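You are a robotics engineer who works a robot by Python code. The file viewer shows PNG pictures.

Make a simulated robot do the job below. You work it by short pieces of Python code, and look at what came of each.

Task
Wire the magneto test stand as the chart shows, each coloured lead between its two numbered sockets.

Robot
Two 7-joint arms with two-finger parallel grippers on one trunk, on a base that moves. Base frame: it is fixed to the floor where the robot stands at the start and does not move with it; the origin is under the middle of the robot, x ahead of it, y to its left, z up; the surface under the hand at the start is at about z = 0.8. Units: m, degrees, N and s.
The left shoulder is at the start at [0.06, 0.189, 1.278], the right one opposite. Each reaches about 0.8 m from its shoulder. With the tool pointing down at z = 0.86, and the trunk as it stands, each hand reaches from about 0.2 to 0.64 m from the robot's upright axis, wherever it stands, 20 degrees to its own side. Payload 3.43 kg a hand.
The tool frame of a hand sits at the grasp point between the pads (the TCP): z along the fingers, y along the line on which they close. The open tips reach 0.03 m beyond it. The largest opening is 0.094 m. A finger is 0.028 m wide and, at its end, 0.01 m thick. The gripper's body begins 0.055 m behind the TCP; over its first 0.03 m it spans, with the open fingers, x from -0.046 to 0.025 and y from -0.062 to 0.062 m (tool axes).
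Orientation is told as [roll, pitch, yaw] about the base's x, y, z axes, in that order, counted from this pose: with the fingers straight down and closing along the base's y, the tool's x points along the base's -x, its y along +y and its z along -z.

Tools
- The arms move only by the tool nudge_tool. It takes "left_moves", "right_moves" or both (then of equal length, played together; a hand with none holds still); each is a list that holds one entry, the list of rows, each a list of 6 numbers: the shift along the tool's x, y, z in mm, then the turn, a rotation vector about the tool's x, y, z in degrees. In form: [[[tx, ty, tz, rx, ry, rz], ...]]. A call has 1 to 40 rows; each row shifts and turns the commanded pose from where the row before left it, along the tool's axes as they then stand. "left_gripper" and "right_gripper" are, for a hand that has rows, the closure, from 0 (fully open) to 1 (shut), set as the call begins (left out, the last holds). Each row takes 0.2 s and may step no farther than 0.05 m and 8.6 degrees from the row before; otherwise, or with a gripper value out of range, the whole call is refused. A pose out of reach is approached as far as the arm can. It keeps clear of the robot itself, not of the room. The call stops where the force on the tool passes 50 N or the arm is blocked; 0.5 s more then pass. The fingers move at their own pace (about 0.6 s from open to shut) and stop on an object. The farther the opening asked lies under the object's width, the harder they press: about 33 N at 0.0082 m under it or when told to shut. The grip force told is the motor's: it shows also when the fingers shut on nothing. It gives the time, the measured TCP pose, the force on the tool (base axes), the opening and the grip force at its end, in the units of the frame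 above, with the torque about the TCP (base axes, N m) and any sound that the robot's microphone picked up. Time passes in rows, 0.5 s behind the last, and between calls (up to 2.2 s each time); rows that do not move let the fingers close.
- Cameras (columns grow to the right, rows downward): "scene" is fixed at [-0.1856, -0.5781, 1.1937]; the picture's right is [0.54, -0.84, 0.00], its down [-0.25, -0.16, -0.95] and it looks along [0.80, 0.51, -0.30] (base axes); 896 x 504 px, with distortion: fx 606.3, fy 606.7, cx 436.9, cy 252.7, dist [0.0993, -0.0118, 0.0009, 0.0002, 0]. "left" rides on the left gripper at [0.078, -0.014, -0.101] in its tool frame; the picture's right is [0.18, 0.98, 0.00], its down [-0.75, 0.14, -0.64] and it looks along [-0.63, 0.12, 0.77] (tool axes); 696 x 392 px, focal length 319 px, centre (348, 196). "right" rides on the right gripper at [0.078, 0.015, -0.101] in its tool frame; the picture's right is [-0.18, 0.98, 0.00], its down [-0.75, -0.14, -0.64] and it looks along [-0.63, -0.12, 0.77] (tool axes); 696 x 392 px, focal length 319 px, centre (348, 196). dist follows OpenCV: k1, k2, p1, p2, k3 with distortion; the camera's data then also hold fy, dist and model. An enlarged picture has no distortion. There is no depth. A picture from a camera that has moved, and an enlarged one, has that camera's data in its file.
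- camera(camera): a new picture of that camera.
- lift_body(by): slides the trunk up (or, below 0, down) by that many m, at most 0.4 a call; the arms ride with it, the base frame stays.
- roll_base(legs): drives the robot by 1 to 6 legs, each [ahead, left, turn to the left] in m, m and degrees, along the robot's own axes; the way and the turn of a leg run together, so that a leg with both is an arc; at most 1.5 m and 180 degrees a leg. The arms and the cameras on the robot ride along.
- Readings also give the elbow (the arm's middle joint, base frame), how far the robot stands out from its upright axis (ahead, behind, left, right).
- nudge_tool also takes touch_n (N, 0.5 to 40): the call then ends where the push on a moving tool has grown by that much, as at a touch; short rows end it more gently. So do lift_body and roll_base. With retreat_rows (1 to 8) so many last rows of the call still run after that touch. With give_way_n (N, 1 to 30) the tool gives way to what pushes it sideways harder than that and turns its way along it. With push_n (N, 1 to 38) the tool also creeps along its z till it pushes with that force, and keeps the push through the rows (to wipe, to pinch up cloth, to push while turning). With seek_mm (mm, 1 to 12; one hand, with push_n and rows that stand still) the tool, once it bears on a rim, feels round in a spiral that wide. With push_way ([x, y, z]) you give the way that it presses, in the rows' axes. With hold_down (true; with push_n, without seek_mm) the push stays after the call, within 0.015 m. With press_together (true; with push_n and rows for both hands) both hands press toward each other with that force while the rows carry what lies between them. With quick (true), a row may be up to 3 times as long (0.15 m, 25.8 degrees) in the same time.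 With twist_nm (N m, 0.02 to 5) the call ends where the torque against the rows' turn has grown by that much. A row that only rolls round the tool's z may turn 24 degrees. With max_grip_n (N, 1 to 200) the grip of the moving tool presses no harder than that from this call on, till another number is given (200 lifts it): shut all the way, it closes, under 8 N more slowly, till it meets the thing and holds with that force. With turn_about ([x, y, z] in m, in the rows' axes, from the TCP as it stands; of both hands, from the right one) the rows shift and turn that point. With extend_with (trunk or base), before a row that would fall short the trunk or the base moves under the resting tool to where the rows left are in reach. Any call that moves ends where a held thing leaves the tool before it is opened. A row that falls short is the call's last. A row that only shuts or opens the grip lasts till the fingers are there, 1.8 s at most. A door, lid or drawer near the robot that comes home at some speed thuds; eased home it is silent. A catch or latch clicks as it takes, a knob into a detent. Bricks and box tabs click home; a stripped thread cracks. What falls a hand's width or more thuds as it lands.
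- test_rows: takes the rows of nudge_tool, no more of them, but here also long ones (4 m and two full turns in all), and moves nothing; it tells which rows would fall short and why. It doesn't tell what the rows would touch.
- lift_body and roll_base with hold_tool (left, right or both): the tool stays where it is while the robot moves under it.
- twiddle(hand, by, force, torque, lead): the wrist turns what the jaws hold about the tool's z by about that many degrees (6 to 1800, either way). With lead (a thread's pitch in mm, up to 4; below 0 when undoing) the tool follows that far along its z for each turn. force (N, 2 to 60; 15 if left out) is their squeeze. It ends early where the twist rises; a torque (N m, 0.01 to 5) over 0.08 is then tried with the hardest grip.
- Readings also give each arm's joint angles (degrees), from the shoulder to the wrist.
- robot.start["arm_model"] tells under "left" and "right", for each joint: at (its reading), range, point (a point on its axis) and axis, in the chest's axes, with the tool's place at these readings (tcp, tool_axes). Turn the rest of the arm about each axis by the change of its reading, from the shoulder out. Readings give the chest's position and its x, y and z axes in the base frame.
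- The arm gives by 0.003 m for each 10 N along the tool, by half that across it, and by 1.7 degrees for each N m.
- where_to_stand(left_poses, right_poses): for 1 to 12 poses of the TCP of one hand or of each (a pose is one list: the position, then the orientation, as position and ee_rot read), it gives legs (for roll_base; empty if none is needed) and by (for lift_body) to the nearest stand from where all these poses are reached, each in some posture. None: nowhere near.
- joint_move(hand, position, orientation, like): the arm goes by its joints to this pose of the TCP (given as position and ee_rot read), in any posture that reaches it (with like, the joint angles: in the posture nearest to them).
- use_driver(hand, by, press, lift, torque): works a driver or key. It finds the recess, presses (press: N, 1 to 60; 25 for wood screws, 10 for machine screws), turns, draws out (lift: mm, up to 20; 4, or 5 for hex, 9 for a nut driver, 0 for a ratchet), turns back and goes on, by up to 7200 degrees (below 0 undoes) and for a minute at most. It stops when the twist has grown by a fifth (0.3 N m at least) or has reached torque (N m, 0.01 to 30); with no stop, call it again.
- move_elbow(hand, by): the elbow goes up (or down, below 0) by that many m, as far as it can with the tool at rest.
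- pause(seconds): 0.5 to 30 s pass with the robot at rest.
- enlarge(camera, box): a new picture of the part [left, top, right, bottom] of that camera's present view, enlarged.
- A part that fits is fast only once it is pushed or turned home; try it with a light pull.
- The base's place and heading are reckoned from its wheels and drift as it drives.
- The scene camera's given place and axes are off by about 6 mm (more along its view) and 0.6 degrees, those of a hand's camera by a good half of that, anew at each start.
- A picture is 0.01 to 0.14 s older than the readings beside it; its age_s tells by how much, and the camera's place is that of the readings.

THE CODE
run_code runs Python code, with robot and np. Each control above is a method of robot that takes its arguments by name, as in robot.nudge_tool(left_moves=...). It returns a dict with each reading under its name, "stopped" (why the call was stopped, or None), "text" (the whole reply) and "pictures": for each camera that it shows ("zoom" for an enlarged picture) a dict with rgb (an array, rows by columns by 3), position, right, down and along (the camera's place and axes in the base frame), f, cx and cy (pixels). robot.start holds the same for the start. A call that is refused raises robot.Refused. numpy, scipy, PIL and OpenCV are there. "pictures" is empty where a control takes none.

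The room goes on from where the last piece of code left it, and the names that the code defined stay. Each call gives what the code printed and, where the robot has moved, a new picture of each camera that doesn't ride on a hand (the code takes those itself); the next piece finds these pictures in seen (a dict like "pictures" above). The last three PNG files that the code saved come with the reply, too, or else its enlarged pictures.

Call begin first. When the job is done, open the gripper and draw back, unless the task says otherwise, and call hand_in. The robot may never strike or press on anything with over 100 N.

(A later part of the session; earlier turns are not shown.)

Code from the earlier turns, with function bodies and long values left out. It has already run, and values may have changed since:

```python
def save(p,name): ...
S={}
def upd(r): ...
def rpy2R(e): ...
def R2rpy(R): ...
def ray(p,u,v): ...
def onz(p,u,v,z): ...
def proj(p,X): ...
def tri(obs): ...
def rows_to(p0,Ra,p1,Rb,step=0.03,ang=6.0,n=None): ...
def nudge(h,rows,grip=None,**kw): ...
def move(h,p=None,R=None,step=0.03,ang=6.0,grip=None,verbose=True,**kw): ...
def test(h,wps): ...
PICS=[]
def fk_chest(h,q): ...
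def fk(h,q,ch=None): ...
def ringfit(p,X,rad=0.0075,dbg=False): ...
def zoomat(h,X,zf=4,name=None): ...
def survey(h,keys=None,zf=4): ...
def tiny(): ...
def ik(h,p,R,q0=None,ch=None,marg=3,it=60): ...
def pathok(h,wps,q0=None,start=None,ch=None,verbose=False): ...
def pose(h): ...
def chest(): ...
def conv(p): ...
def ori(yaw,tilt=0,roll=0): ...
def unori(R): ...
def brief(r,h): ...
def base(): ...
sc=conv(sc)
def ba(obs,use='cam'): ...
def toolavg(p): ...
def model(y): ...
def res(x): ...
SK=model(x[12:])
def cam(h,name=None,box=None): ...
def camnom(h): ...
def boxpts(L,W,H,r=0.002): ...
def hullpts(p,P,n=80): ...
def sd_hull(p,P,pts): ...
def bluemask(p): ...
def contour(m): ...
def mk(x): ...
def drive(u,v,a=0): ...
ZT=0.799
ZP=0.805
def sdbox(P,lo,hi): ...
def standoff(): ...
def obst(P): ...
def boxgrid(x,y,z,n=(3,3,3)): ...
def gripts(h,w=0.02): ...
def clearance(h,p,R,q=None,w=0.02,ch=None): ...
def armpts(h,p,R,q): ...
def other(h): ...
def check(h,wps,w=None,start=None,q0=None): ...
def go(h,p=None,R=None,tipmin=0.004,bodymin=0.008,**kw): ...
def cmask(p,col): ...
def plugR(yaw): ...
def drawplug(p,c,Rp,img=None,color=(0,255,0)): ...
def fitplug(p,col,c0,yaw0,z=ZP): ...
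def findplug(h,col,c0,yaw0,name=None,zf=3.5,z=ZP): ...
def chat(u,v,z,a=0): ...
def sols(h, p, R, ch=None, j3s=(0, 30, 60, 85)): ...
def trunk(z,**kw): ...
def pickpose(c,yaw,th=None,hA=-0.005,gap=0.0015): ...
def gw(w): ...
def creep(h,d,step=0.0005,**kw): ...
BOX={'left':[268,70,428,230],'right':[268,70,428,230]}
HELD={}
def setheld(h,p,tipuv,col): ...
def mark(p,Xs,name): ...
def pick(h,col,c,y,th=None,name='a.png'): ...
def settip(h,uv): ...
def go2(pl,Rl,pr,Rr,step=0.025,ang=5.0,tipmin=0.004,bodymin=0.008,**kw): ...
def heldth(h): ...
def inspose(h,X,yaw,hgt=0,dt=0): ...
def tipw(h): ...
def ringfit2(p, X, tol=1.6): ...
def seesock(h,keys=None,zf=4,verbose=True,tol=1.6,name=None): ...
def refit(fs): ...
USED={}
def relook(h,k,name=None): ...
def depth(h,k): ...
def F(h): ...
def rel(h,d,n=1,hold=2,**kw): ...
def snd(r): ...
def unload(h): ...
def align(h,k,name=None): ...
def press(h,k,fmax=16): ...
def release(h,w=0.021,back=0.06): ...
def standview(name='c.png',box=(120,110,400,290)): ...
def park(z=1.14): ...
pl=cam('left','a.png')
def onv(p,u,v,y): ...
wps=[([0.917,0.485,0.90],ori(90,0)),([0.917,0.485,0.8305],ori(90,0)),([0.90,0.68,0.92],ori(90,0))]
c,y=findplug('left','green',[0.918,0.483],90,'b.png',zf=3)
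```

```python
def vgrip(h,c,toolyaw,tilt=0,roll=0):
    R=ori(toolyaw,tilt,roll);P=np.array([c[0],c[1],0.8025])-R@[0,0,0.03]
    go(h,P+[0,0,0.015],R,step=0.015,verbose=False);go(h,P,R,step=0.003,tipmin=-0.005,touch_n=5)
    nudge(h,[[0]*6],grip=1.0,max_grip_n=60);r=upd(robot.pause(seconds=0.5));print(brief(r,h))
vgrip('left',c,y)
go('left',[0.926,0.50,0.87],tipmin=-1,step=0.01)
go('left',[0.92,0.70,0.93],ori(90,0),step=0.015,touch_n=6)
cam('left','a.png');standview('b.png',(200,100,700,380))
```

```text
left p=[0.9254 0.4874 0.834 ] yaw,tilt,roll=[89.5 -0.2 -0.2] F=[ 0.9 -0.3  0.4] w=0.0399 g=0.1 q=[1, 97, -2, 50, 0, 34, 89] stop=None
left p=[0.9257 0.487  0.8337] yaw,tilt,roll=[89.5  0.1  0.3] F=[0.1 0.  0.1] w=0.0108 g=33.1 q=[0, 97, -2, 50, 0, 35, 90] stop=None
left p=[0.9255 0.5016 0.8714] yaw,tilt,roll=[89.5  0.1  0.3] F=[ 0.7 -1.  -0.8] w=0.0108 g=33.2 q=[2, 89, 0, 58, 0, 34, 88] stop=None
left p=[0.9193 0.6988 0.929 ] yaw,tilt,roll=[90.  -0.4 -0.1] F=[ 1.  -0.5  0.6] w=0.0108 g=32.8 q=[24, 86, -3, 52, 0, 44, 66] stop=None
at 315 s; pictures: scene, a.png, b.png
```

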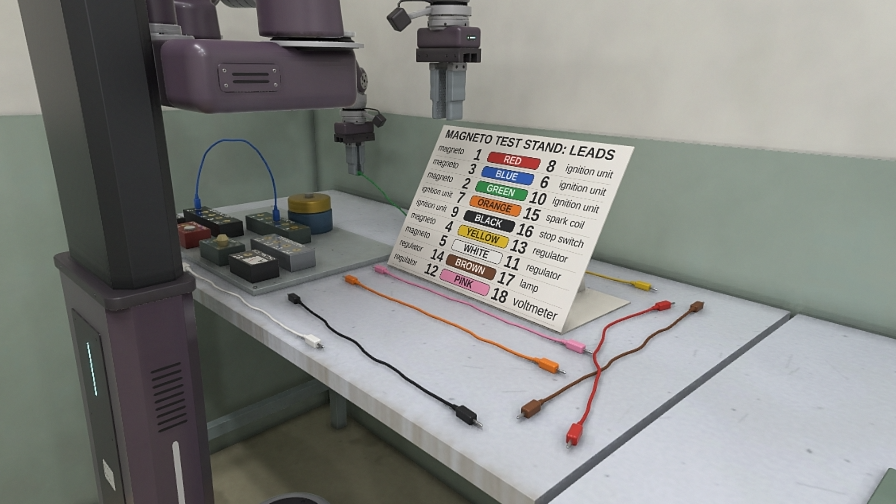

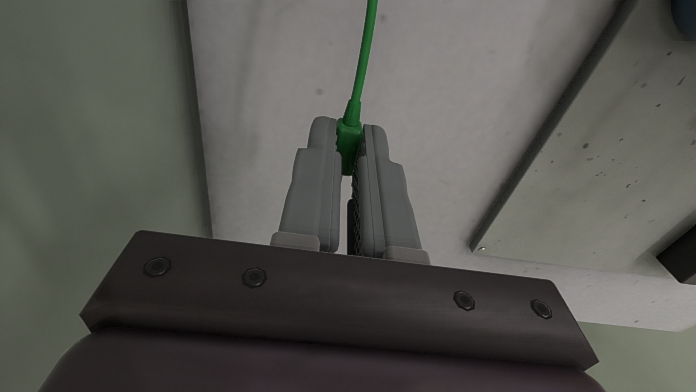

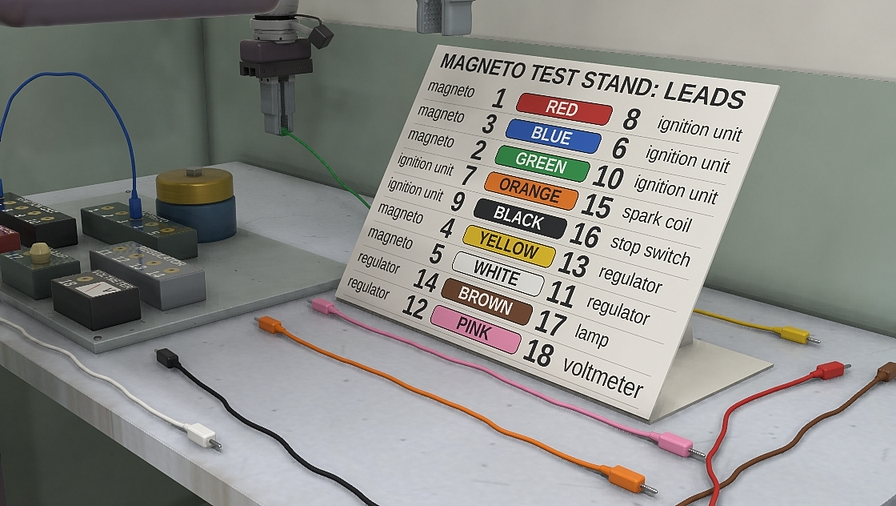

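```python
go('left',[0.89,0.66,1.10],ori(90,0),step=0.015)
trunk(1.41)
go('left',[0.83,0.55,1.28],ori(90,0,8),step=0.012)
go('left',[0.74,0.50,1.36],ori(90,0,8),step=0.01)
upd(robot.pause(seconds=2))
standview('b.png',(200,0,600,300))
```

```text
left p=[0.8909 0.6608 1.1008] yaw,tilt,roll=[90.   0.1  0.1] F=[ 0.2 -0.9  0.8] w=0.0108 g=32.9 q=[21, 53, 1, 81, 0, 45, 69] stop=None
chest z 1.409 None
Traceback (most recent call last):
  File "code44", line 4, in <module>
    go('left',[0.83,0.55,1.28],ori(90,0,8),step=0.012)
    ~~^^^^^^^^^^^^^^^^^^^^^^^^^^^^^^^^^^^^^^^^^^^^^^^^
  File "code20", line 59, in go
    if worst>0.002: raise RuntimeError(f'not reachable {h} {p} {unori(R)} {np.round(q)}')
                    ^^^^^^^^^^^^^^^^^^^^^^^^^^^^^^^^^^^^^^^^^^^^^^^^^^^^^^^^^^^^^^^^^^^^^
RuntimeError: not reachable left [0.83 0.55 1.28] [90. -0.  8.] [  9.  42. -12. 106.  -2.  52.  82.]
at 320 s; pictures: scene
```

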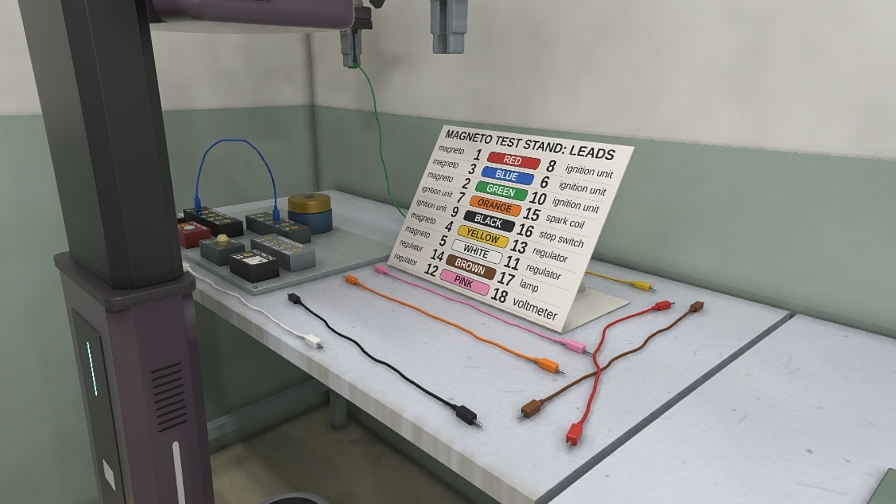

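```python
go('left',[0.85,0.58,1.29],ori(90,0,-15),step=0.012)
go('left',[0.76,0.52,1.37],ori(90,0,-15),step=0.008)
upd(robot.pause(seconds=2))
standview('b.png',(200,0,600,300))
```

```text
left p=[0.8491 0.5797 1.2915] yaw,tilt,roll=[ 90.2  -0.  -15.2] F=[ 0.1  0.7 -0.4] w=0.0108 g=33.2 q=[15, 24, 6, 110, 9, 26, 68] stop=None
left p=[0.7583 0.5193 1.3685] yaw,tilt,roll=[ 89.7  -0.  -15.1] F=[ 0.7 -0.6 -0.8] w=0.0108 g=33.2 q=[7, 2, 4, 127, 4, 33, 80] stop=None
at 330 s; pictures: scene, b.png
```

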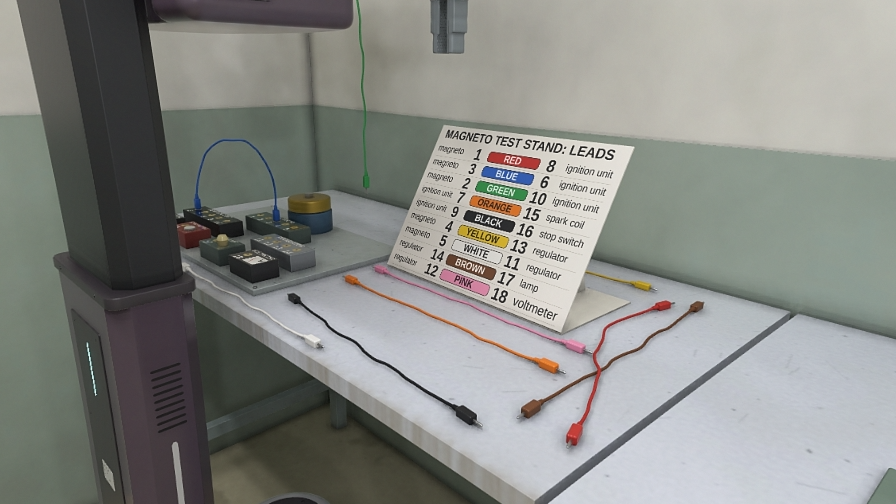

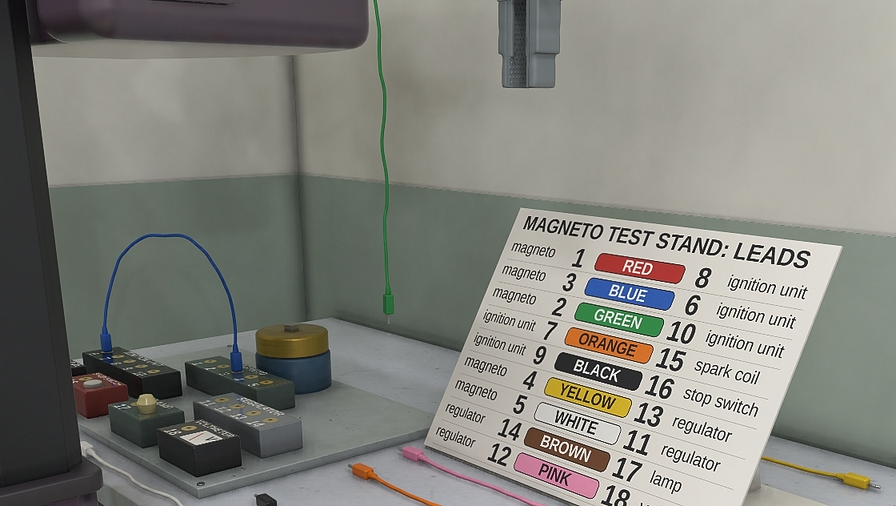

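```python
drive(0.16,0.07)
go('right',[0.42,-0.36,1.20],ori(0,0))
go('left',[0.515,-0.11,1.30],ori(90,0,-8),step=0.012)
upd(robot.pause(seconds=2))
standview('a.png',(250,100,700,480))
go('left',[0.515,-0.10,1.255],ori(90,0,0),step=0.008)
go('left',[0.515,-0.03,1.20],step=0.012)
go('left',[0.515,0.07,1.09],step=0.015)
standview('b.png',(250,100,700,480))
```

```text
base [ 0.1566  0.0755 -0.3   ] None
right p=[ 0.4219 -0.3585  1.1997] yaw,tilt,roll=[-0.1 -0.1 -0.1] F=[0.1 0.  0.2] w=0.0205 g=0.1 q=[50, 25, 15, 121, 0, 19, -50] stop=None
left p=[ 0.5149 -0.1093  1.301 ] yaw,tilt,roll=[89.9 -0.1 -8. ] F=[-0.1  0.2 -0.2] w=0.0108 g=33.3 q=[-54, 35, 3, 88, -8, 48, 150] stop=None
left p=[ 0.5152 -0.0995  1.2542] yaw,tilt,roll=[90.   0.3 -0.1] F=[ 0.   0.7 -0.7] w=0.0108 g=32.7 q=[-50, 40, 5, 86, 0, 48, 141] stop=None
left p=[ 0.5158 -0.0301  1.1999] yaw,tilt,roll=[90.   0.3 -0.1] F=[-0.1  0.5  0.8] w=0.0108 g=32.6 q=[-44, 36, 12, 98, 0, 33, 135] stop=None
left p=[0.5151 0.0708 1.0908] yaw,tilt,roll=[89.9  0.3 -0.2] F=[ 0.3 -0.5  0.2] w=0.0108 g=32.8 q=[-33, 44, 22, 104, -1, 10, 124] stop=None
at 355 s; pictures: scene, a.png, b.png
```

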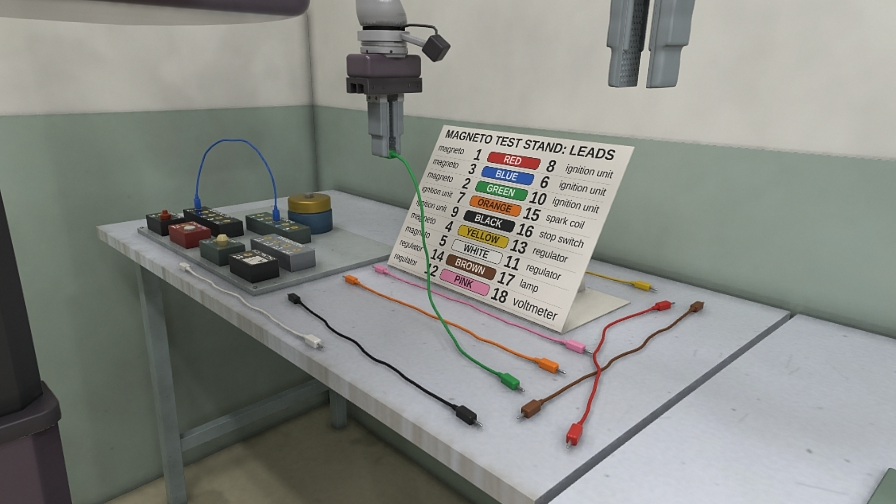

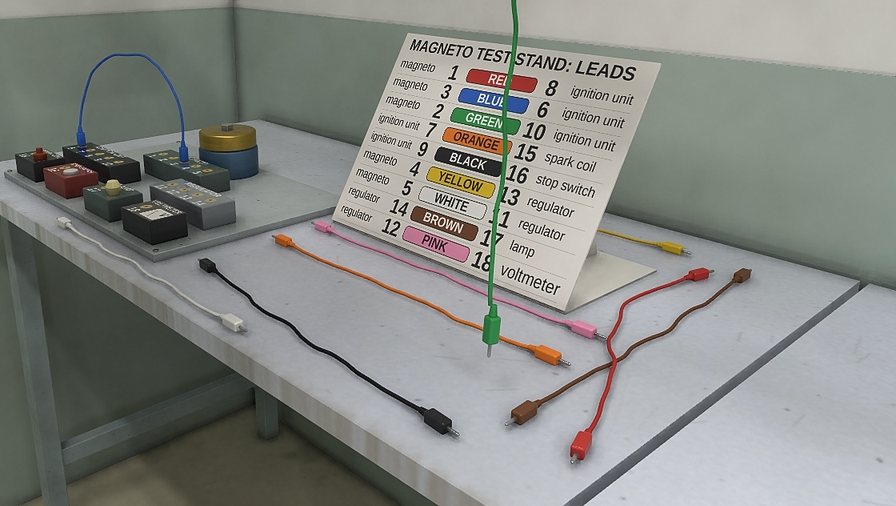

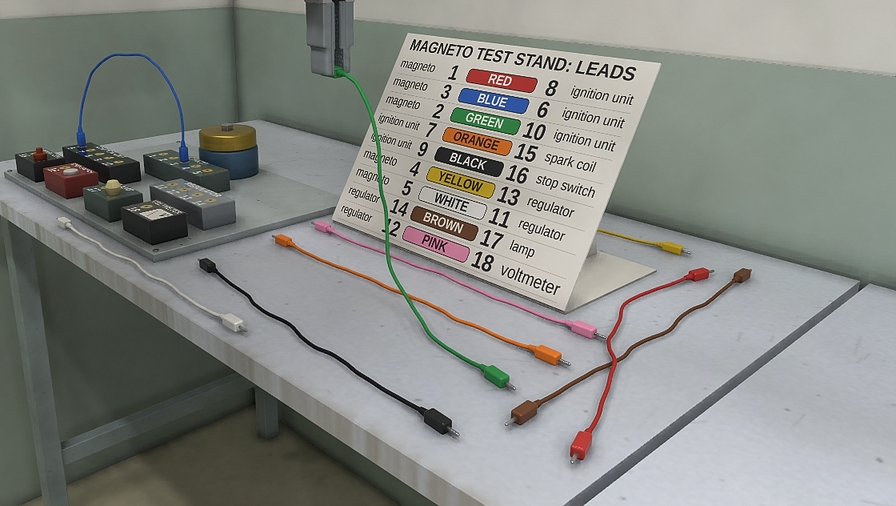

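```python
go('left',[0.508,0.19,0.95],step=0.02)
trunk(1.25,hold_tool='left')
go('left',[0.505,0.268,0.85],step=0.015)
go('left',[0.505,0.272,0.8335],step=0.003,tipmin=0,touch_n=5)
nudge('left',[[0]*6],grip=gw(0.036));upd(robot.pause(seconds=0.5))
go('left',[0.505,0.272,0.93],tipmin=0)
go('left',[0.47,0.27,1.0],ori(0,0));go('right',[0.46,-0.22,1.02],ori(0,0))
trunk(1.21)
drive(0.225,0.07)
def hover(h,col,c0,y0,th=None,name='b.png',name2=None,up=0.05):
    P,R=pickpose([c0[0],c0[1],ZP],y0,th)
    go(h,P+[0,0,up],R,grip=gw(0.036));upd(robot.pause(seconds=0.5))
    if name2:cam(h,name2)
    return findplug(h,col,c0,y0,name,zf=2.5)
c,y=hover('left','green',[0.505,0.272],90)
```

```text
left p=[0.5056 0.1895 0.9501] yaw,tilt,roll=[90.   0.3 -0.2] F=[-0.7  0.   0.3] w=0.0108 g=33.3 q=[-14, 70, 21, 100, 1, -10, 103] stop=None
chest z 1.2546 None
left p=[0.5044 0.2668 0.8474] yaw,tilt,roll=[89.9  0.3 -0.1] F=[-0.2  0.6 -0.4] w=0.0108 g=33.7 q=[1, 56, 29, 105, 1, -9, 88] stop=None
left p=[0.5049 0.2732 0.8341] yaw,tilt,roll=[90.   0.2 -0.1] F=[-0.2 -0.4 -0.7] w=0.0108 g=33.1 q=[2, 58, 29, 102, 1, -10, 87] stop=None
left p=[0.5047 0.274  0.9293] yaw,tilt,roll=[89.9  0.3 -0.1] F=[ 0.4 -0.8 -0.1] w=0.0357 g=0.1 q=[2, 40, 26, 117, 5, -2, 82] stop=None
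left p=[0.472  0.2681 1.0003] yaw,tilt,roll=[ 0.  -0.1  0. ] F=[-0.5  0.1 -0.1] w=0.0357 g=0.1 q=[2, 33, 10, 138, -27, 0, 25] stop=None
right p=[ 0.4593 -0.2186  1.022 ] yaw,tilt,roll=[-0.2  0.1  0. ] F=[ 0.2 -0.6  0.8] w=0.0205 g=0.1 q=[23, 15, 31, 124, 0, 10, -23] stop=None
chest z 1.2108 None
base [ 0.2277  0.0704 -0.3   ] None
left p=[0.5024 0.2501 0.8809] yaw,tilt,roll=[-89.7 -54.2  -0.1] F=[-0.2 -0.1  0.1] w=0.0357 g=0.1 q=[-39, 57, 30, 104, -58, 48, 12] stop=None
green plug c=[0.5036 0.2712 0.805 ] yaw=89.5 rms=0.24mm n=64mm
at 379 s; pictures: scene, b.png
```

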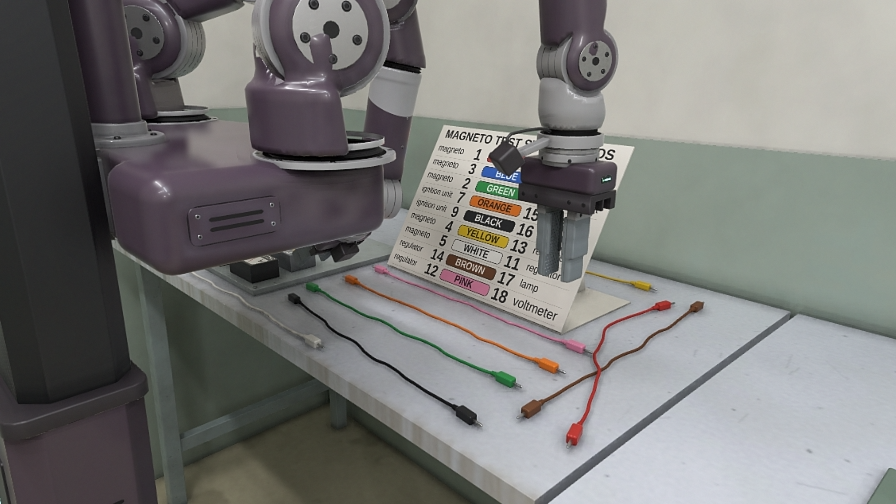

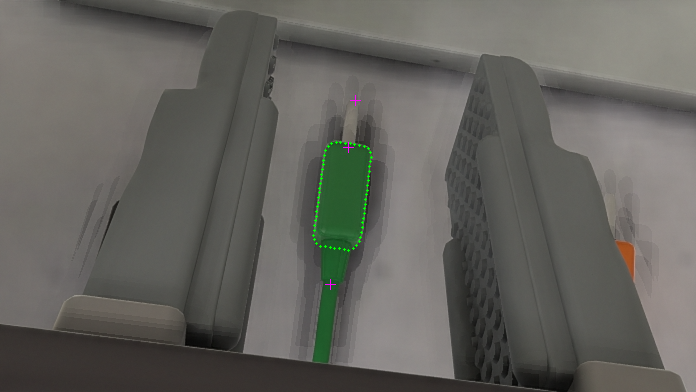

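```python
_obst0=obst
def obst(P):
    D=_obst0(P);D['lwall']=1.055-P[:,1];return D
p_,R_=pose('left');go('left',p_+[0,0,0.03])
drive(0.28,0.07)
c,y=hover('left','orange',[0.576,0.259],90)
g0=pick('left','orange',c,y)
```

```text
left p=[0.5032 0.2503 0.9092] yaw,tilt,roll=[-89.9 -53.9  -0.1] F=[ 0.2 -0.1 -0.5] w=0.0357 g=0.2 q=[-38, 51, 30, 109, -58, 48, 10] stop=None
base [ 0.2795  0.068  -0.3   ] None
left p=[0.5762 0.2382 0.8784] yaw,tilt,roll=[-89.7 -54.   -0.2] F=[-0.1  0.1  0.5] w=0.0357 g=0.1 q=[-38, 58, 28, 100, -56, 50, 7] stop=None
orange plug c=[0.577  0.2566 0.805 ] yaw=89.5 rms=0.16mm n=65mm
orange plug c=[0.5771 0.2558 0.805 ] yaw=89.3 rms=0.13mm n=65mm
left p=[0.5759 0.2367 0.8295] yaw,tilt,roll=[-90.9 -54.    0.1] F=[-0.6  1.2  3.3] w=0.036 g=0.3 q=[-39, 67, 29, 92, -57, 49, 9] stop=stopped in row 15 (left hand): the force on the tool changed by as much as was asked; the commanded pose now lies on the row's line, as far along as the tool got
corner z 0.8005402313674137
left p=[0.5763 0.2365 0.8299] yaw,tilt,roll=[-90.9 -53.9   0.1] F=[-1.1 -0.6  0.7] w=0.0358 g=0.1 q=[-39, 67, 29, 92, -58, 49, 9] stop=None
left p=[0.5773 0.2355 0.8297] yaw,tilt,roll=[-91.  -53.9   0.1] F=[-0.2 -0.4  0.4] w=0.0108 g=33.2 q=[-39, 67, 29, 92, -57, 49, 9] stop=None
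tip [ 7.999   0.     53.6166] uv [349.4547  96.6943]
at 389 s; pictures: scene, b.png, a.png
```

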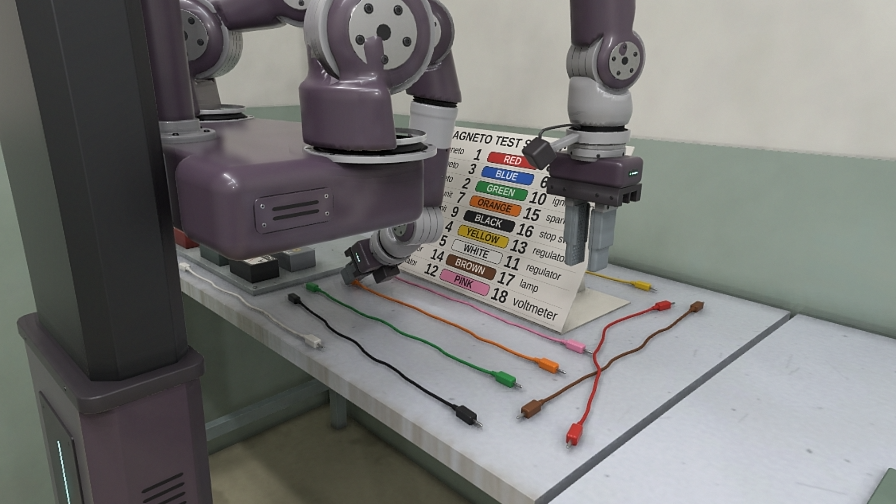

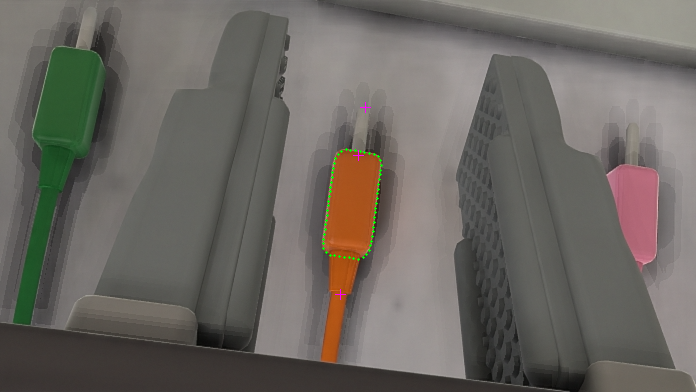

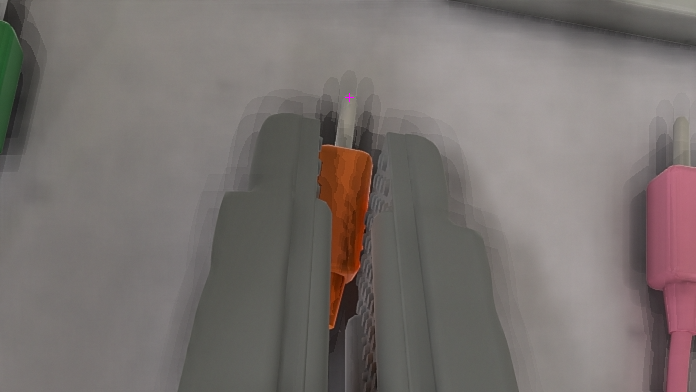

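```python
def raiseL(dv=-0.005):
    p_,R_=pose('left');go('left',p_+[0,-0.003,0.04],tipmin=-1,step=0.012,verbose=False)
    go('left',[p_[0],p_[1]+dv,0.91],ori(-75,0))
raiseL()
c,y=hover('right','orange',[0.575,-0.175],-90)
g0=pick('right','orange',c,y)
```

```text
left p=[0.5779 0.2319 0.907 ] yaw,tilt,roll=[-75.1   0.1   0.2] F=[0.9 0.4 0.4] w=0.0107 g=32.6 q=[-6, 14, 57, 109, -91, 0, 22] stop=None
right p=[ 0.5757 -0.1558  0.8795] yaw,tilt,roll=[ 90.  -54.    0.1] F=[0.  1.  0.1] w=0.036 g=0.0 q=[-29, 44, 53, 89, -65, 51, 7] stop=None
orange plug c=[ 0.5775 -0.1842  0.805 ] yaw=-91.7 rms=0.17mm n=64mm
orange plug c=[ 0.5765 -0.1843  0.805 ] yaw=-91.5 rms=0.15mm n=65mm
right p=[ 0.5783 -0.1629  0.8287] yaw,tilt,roll=[ 88.5 -54.    0.1] F=[-0.  -0.2  0.6] w=0.036 g=0.2 q=[-27, 55, 53, 80, -67, 51, 8] stop=stopped in row 14 (right hand): the force on the tool changed by as much as was asked; the commanded pose now lies on the row's line, as far along as the tool got
corner z 0.7997403119396436
right p=[ 0.5769 -0.1627  0.83  ] yaw,tilt,roll=[ 88.5 -54.    0.2] F=[0.7 1.6 0.6] w=0.036 g=0.1 q=[-27, 54, 53, 80, -67, 51, 8] stop=None
right p=[ 0.577  -0.1632  0.8303] yaw,tilt,roll=[ 88.6 -54.    0.2] F=[-1.2  0.5  0.6] w=0.0107 g=32.9 q=[-27, 54, 53, 80, -67, 51, 8] stop=None
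tip [ 7.7976  0.     53.3992] uv [339.3253 101.1371]
at 405 s; pictures: scene, b.png, a.png
```

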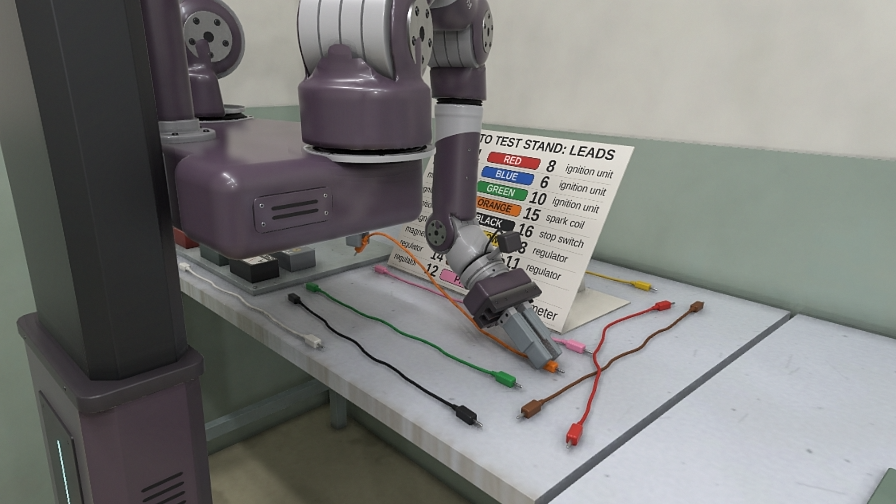

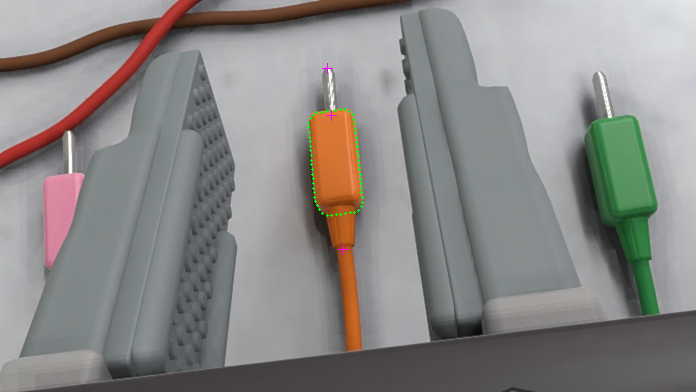

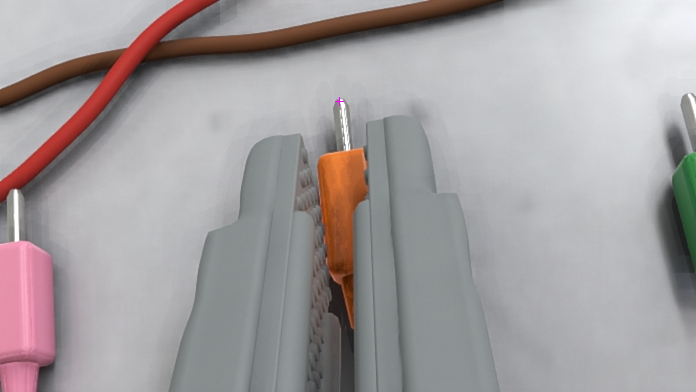

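```python
settip('right',(341,98))
def carry(bv,bu=0.06,z=1.12):
    p_,R_=pose('right');go('right',p_+[0,0.005,0.04],tipmin=-1,step=0.012,verbose=False)
    b=base();u=p_[0];vm=(pose('left')[0][1]+p_[1])/2
    go('right',[u,p_[1]+0.08,0.93],ori(75,0),verbose=False)
    u=max(min(u,b[0]+0.33),b[0]+0.30)
    go2([u,b[1]+0.14,1.0],ori(-60,0),[u,b[1]-0.14,1.0],ori(60,0))
    drive(bu,b[1]);trunk(1.34);b=base()
    go2([b[0]+0.40,b[1]+0.135,z],ori(-9,5),[b[0]+0.40,b[1]-0.135,z],ori(9,5))
    go2([b[0]+0.42,b[1]+0.132,z],ori(-9,36),[b[0]+0.42,b[1]-0.132,z],ori(9,36))
    drive(bu,bv)
carry(0.68)
standview('a.png',(0,0,400,290))
```

```text
[ 8.1887  0.4353 53.9376]
left p=[0.5782 0.2068 1.0029] yaw,tilt,roll=[-60.   -0.   -0.3] F=[ 0.3 -0.4 -0.8] w=0.0107 g=32.3 q=[-11, 3, 44, 120, 1, 14, -49] stop=None
right p=[ 0.5788 -0.0718  1.0004] yaw,tilt,roll=[60.5  0.2  0.3] F=[-0.  -0.2 -0.9] w=0.0107 g=33.0 q=[-11, 0, 48, 117, 1, 15, -51] stop=None
base [ 0.058   0.0712 -0.1   ] None
chest z 1.3395 None
left p=[0.4571 0.2066 1.1206] yaw,tilt,roll=[-8.9  5.4  0.2] F=[0.9 0.6 0. ] w=0.0107 g=33.1 q=[-9, 14, 38, 106, -1, 16, 1] stop=None
right p=[ 0.458  -0.064   1.1201] yaw,tilt,roll=[ 9.4  5.  -0.1] F=[ 0.2 -0.8  0.4] w=0.0107 g=33.3 q=[-10, 13, 42, 102, 0, 19, 0] stop=None
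left p=[0.4786 0.2036 1.1207] yaw,tilt,roll=[-9.1 35.4 -0.1] F=[-0.5  0.5  0.3] w=0.0107 g=33.4 q=[-8, -3, 59, 110, -1, -21, 1] stop=None
right p=[ 0.4761 -0.0617  1.1211] yaw,tilt,roll=[ 8.8 35.9  0. ] F=[ 0.9  0.2 -0.2] w=0.0107 g=32.9 q=[-10, 6, 46, 118, 1, -27, 0] stop=None
base [ 0.0584  0.6773 -0.3   ] None
at 426 s; pictures: scene, a.png
```

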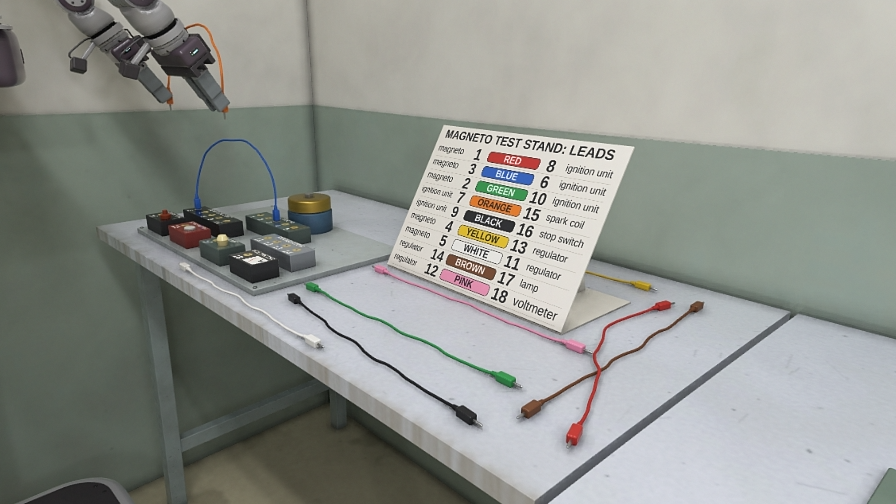

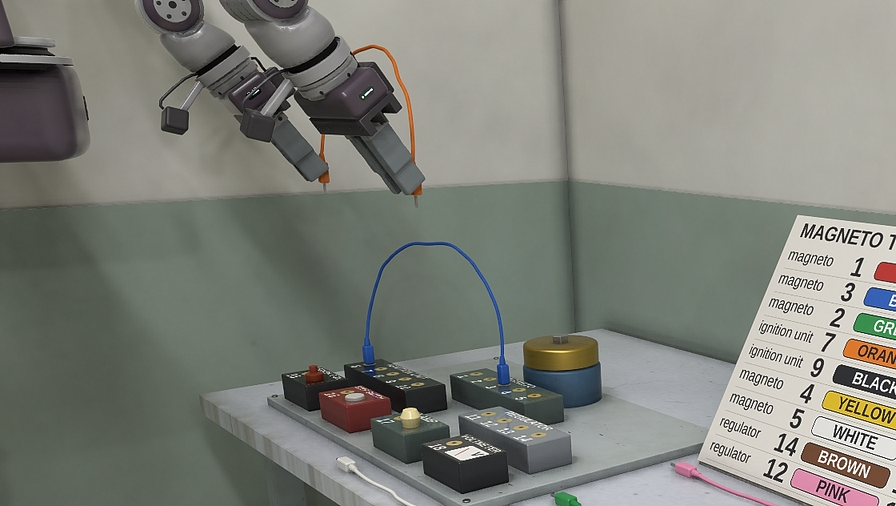

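```python
def tip2(L,yl,Rr,yr,**kw):
    return go2(*inspose('left',[L[0],L[1],0.845],yl,L[2]),*inspose('right',[Rr[0],Rr[1],0.845],yr,Rr[2]),**kw)
def tip1(h,X,yaw,**kw): return go(h,*inspose(h,[X[0],X[1],0.845],yaw,X[2]),**kw)
def sep():
    A,ra=armpts('left',*pose('left'),S['left_joint angles']);B,rb=armpts('right',*pose('right'),S['right_joint angles'])
    print('hand gap',round(float((np.linalg.norm(A[:,None]-B,axis=2)-ra[:,None]-rb).min()),3),'tips',np.round(tipw('left'),3) if 'left' in HELD else '',np.round(tipw('right'),3) if 'right' in HELD else '')
tip2([0.45,0.925,0.10],0,[0.45,0.73,0.08],25);sep()
upd(robot.pause(seconds=0.5))
refit([seesock('left',[7,8,9,10,1,2,15]),seesock('right',[7,8,9,10,1,2])])
cam('left','a.png');cam('right','b.png');standview('c.png',(60,60,400,290))
```

```text
left p=[0.4269 0.9241 0.9938] yaw,tilt,roll=[-0.3 36.1 -0.2] F=[ 0.2 -0.  -0.6] w=0.0107 g=33.5 q=[18, 19, 76, 96, -15, -46, -4] stop=None
right p=[0.4266 0.7202 0.9713] yaw,tilt,roll=[25.  35.9 -0.2] F=[ 0.1 -0.2  0.4] w=0.0107 g=32.8 q=[-43, 39, 54, 93, 16, -41, 2] stop=None
hand gap 0.086 tips [0.452 0.924 0.946] [0.449 0.731 0.923]
left {1: ([-5.4, 3.1], 8.42, 0.75), 2: ([-5.3, 3.4], 8.49, 1.0), 7: ([-4.8, 2.1], 8.19, 1.0), 8: ([-4.8, 2.2], 8.23, 0.67)}
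right {1: ([-4.7, 2.1], 8.08, 0.71), 2: ([-4.5, 2.0], 8.29, 0.88), 7: ([-4.6, 2.0], 8.29, 1.0), 8: ([-4.6, 1.9], 8.31, 1.0), 9: ([-4.5, 1.8], 8.35, 0.67), 10: ([-4.4, 1.8], 8.35, 1.0)}
stand offset [ 1.9 -0.9] rot 0.19 rms [0.36 0.49]
at 430 s; pictures: scene, a.png, b.png, c.png
```

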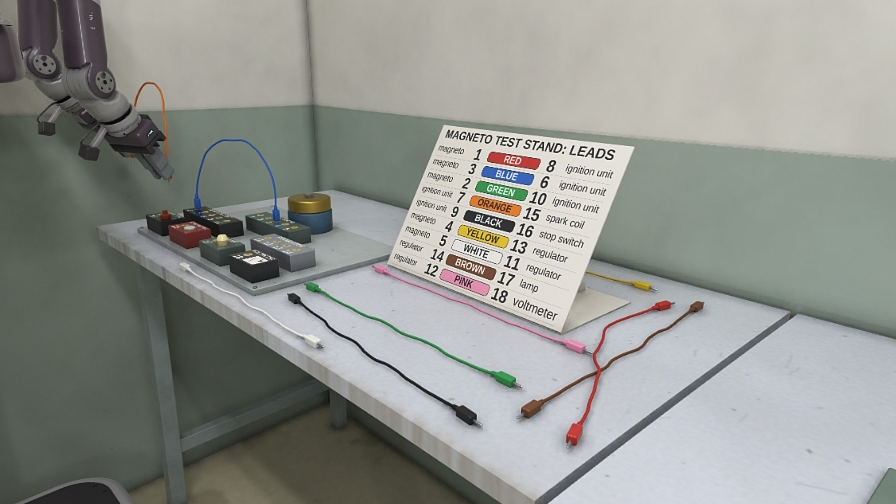

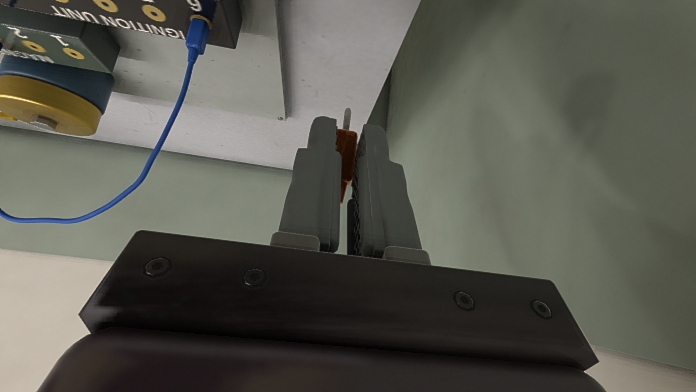

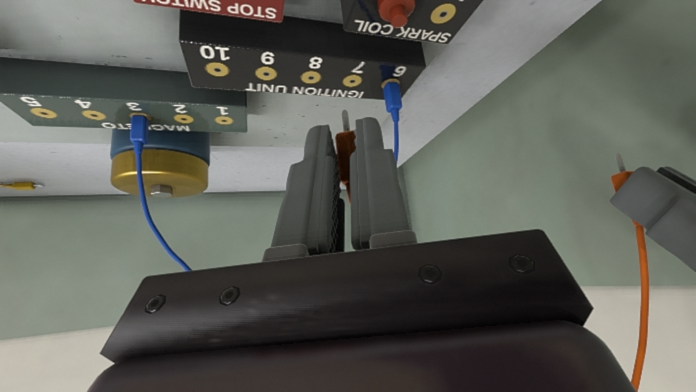

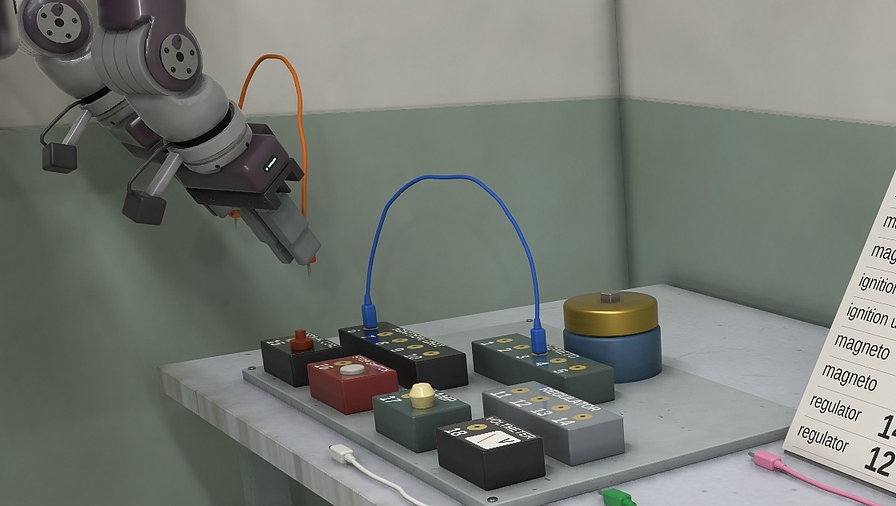

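```python
def approach(h,k,yaw,frm=0.03,name='a.png'):
    d=np.array([np.cos(np.radians(yaw)),np.sin(np.radians(yaw)),0])
    go(h,*inspose(h,SK[k]-d*frm,yaw,0.03),step=0.02,verbose=False)
    go(h,*inspose(h,SK[k],yaw,0.018),step=0.008,verbose=False,touch_n=4)
    go(h,*inspose(h,SK[k],yaw,0.008),step=0.005,touch_n=4)
    upd(robot.pause(seconds=0.5))
    f=seesock(h,[k],zf=3)
    align(h,k,name)
approach('right',7,25);sep()
standview('c.png',(100,80,340,260))
```

```text
right p=[0.5103 0.7584 0.9025] yaw,tilt,roll=[24.9 35.6 -0.3] F=[ 0.2 -0.4  0.4] w=0.0107 g=32.8 q=[-38, 61, 42, 69, 17, -29, -4] stop=None
right {7: ([0.5, -0.4], 8.19, 1.0), 8: ([0.5, -0.4], 8.25, 1.0)}
right 7 socket-tip mm [ 0.48  0.51 -8.54] ring r 8.18 1.0 vs map [ 0.52 -0.35]
right 7 socket-tip mm [-0.89 -0.3  -3.65] ring r 8.12 1.0 vs map [0.21 0.18]
hand gap 0.088 tips [0.451 0.924 0.946] [0.533 0.769 0.847]
at 436 s; pictures: scene, a.png, c.png
```

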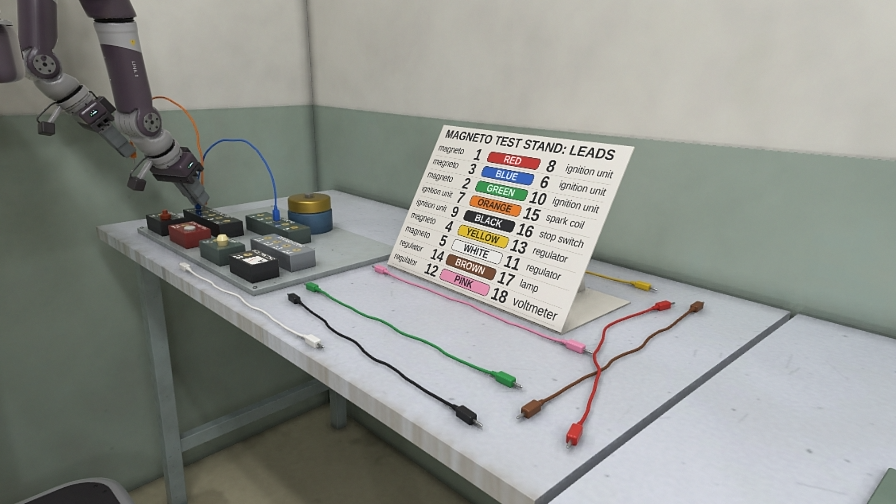

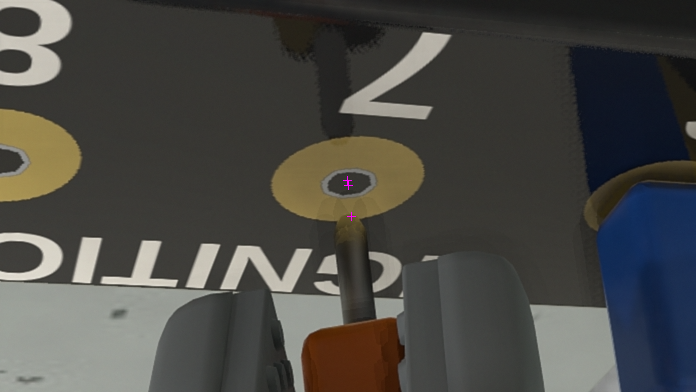

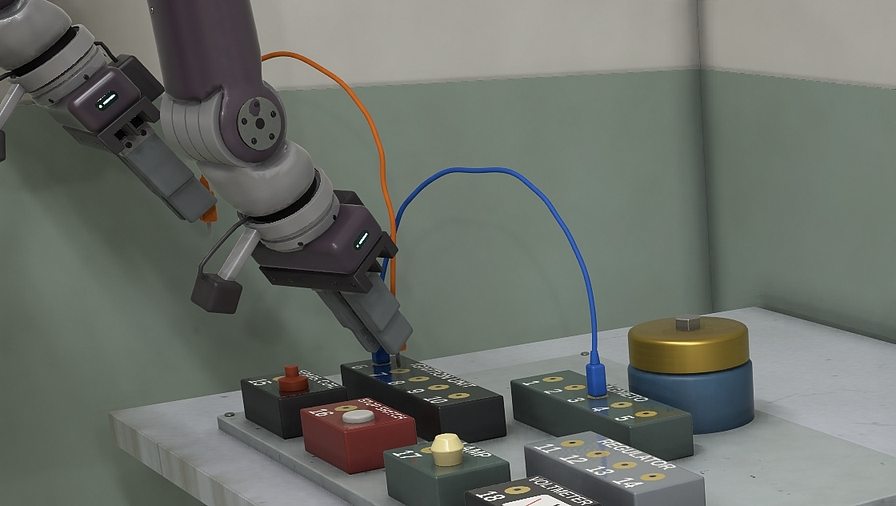

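```python
def seat(h,k,name='a.png'):
    ok=press(h,k)
    p=zoomat(h,SK[k]+[0,0,0.004],5,name)
    if ok: unload(h);USED[k]=HELD[h]['col']
    return ok
if seat('right',7):
    release('right',w=0.019)
    nudge('right',[[0,0,-20,0,0,0]]*3,touch_n=6)
    cam('right','b.png')
    go('right',[0.44,0.55,1.02],ori(10,36))
standview('c.png',(100,80,340,260))
```

```text
on the rim?
-1.6:(-0,-0,0) -0.3:(-1,0,-1) 0.6:(-1,0,-0) -0.2:(-0,1,1) -0.1:(1,2,2) 0.0:(-1,-1,5) 0.1:(-2,-1,8) 0.1:(-0,-1,8) 0.3:(-1,-1,10)
right 7 NOT SURE snap False tip-map [-0.6 -1.7 -0.3]
at 443 s; pictures: scene, a.png, c.png
```

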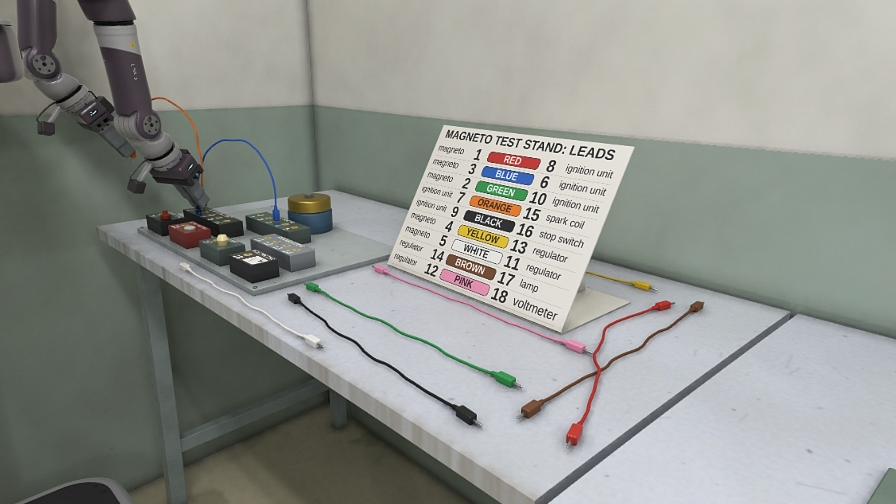

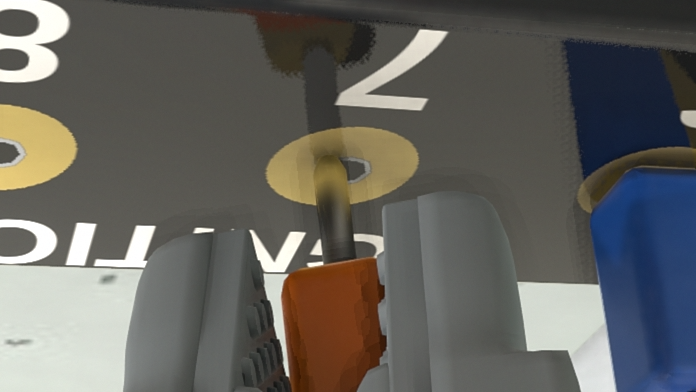

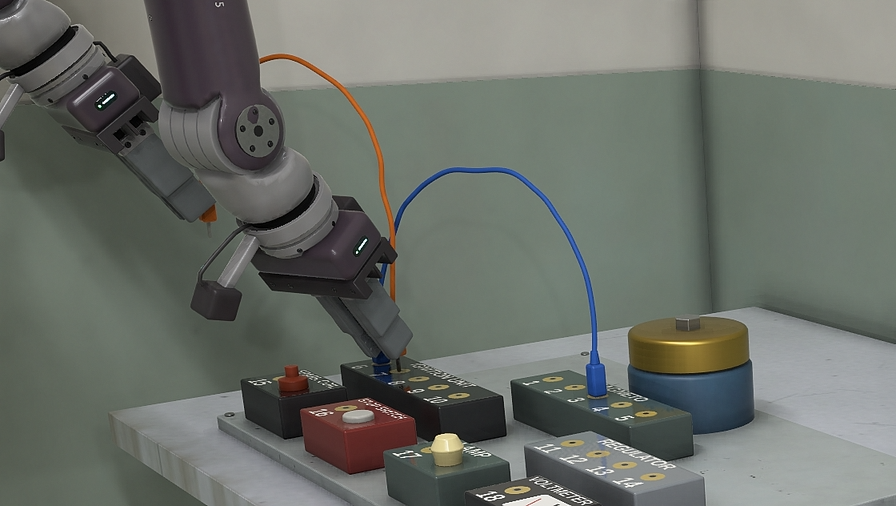

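```python
print(np.round(F('right'),1))
rel('right',[0,0,0.002]);print(np.round(F('right'),1),depth('right',7))
e=relook('right',7,'a.png');p=PICS[-1];t,R=p['tool'];print(proj(p,t+R@HELD['right']['tip']))
g=cam('right','b.png',box=BOX['right'])
```

```text
[-1.3 -0.8  9.8]
[-0.  -0.2  5.2] 0.17581901122820653
right 7 socket-tip mm [1.31 1.39 0.43] ring r 8.19 1.0 vs map [ 1.03 -0.07]
[341.2226 193.561 ]
at 443 s; pictures: scene, a.png, b.png
```

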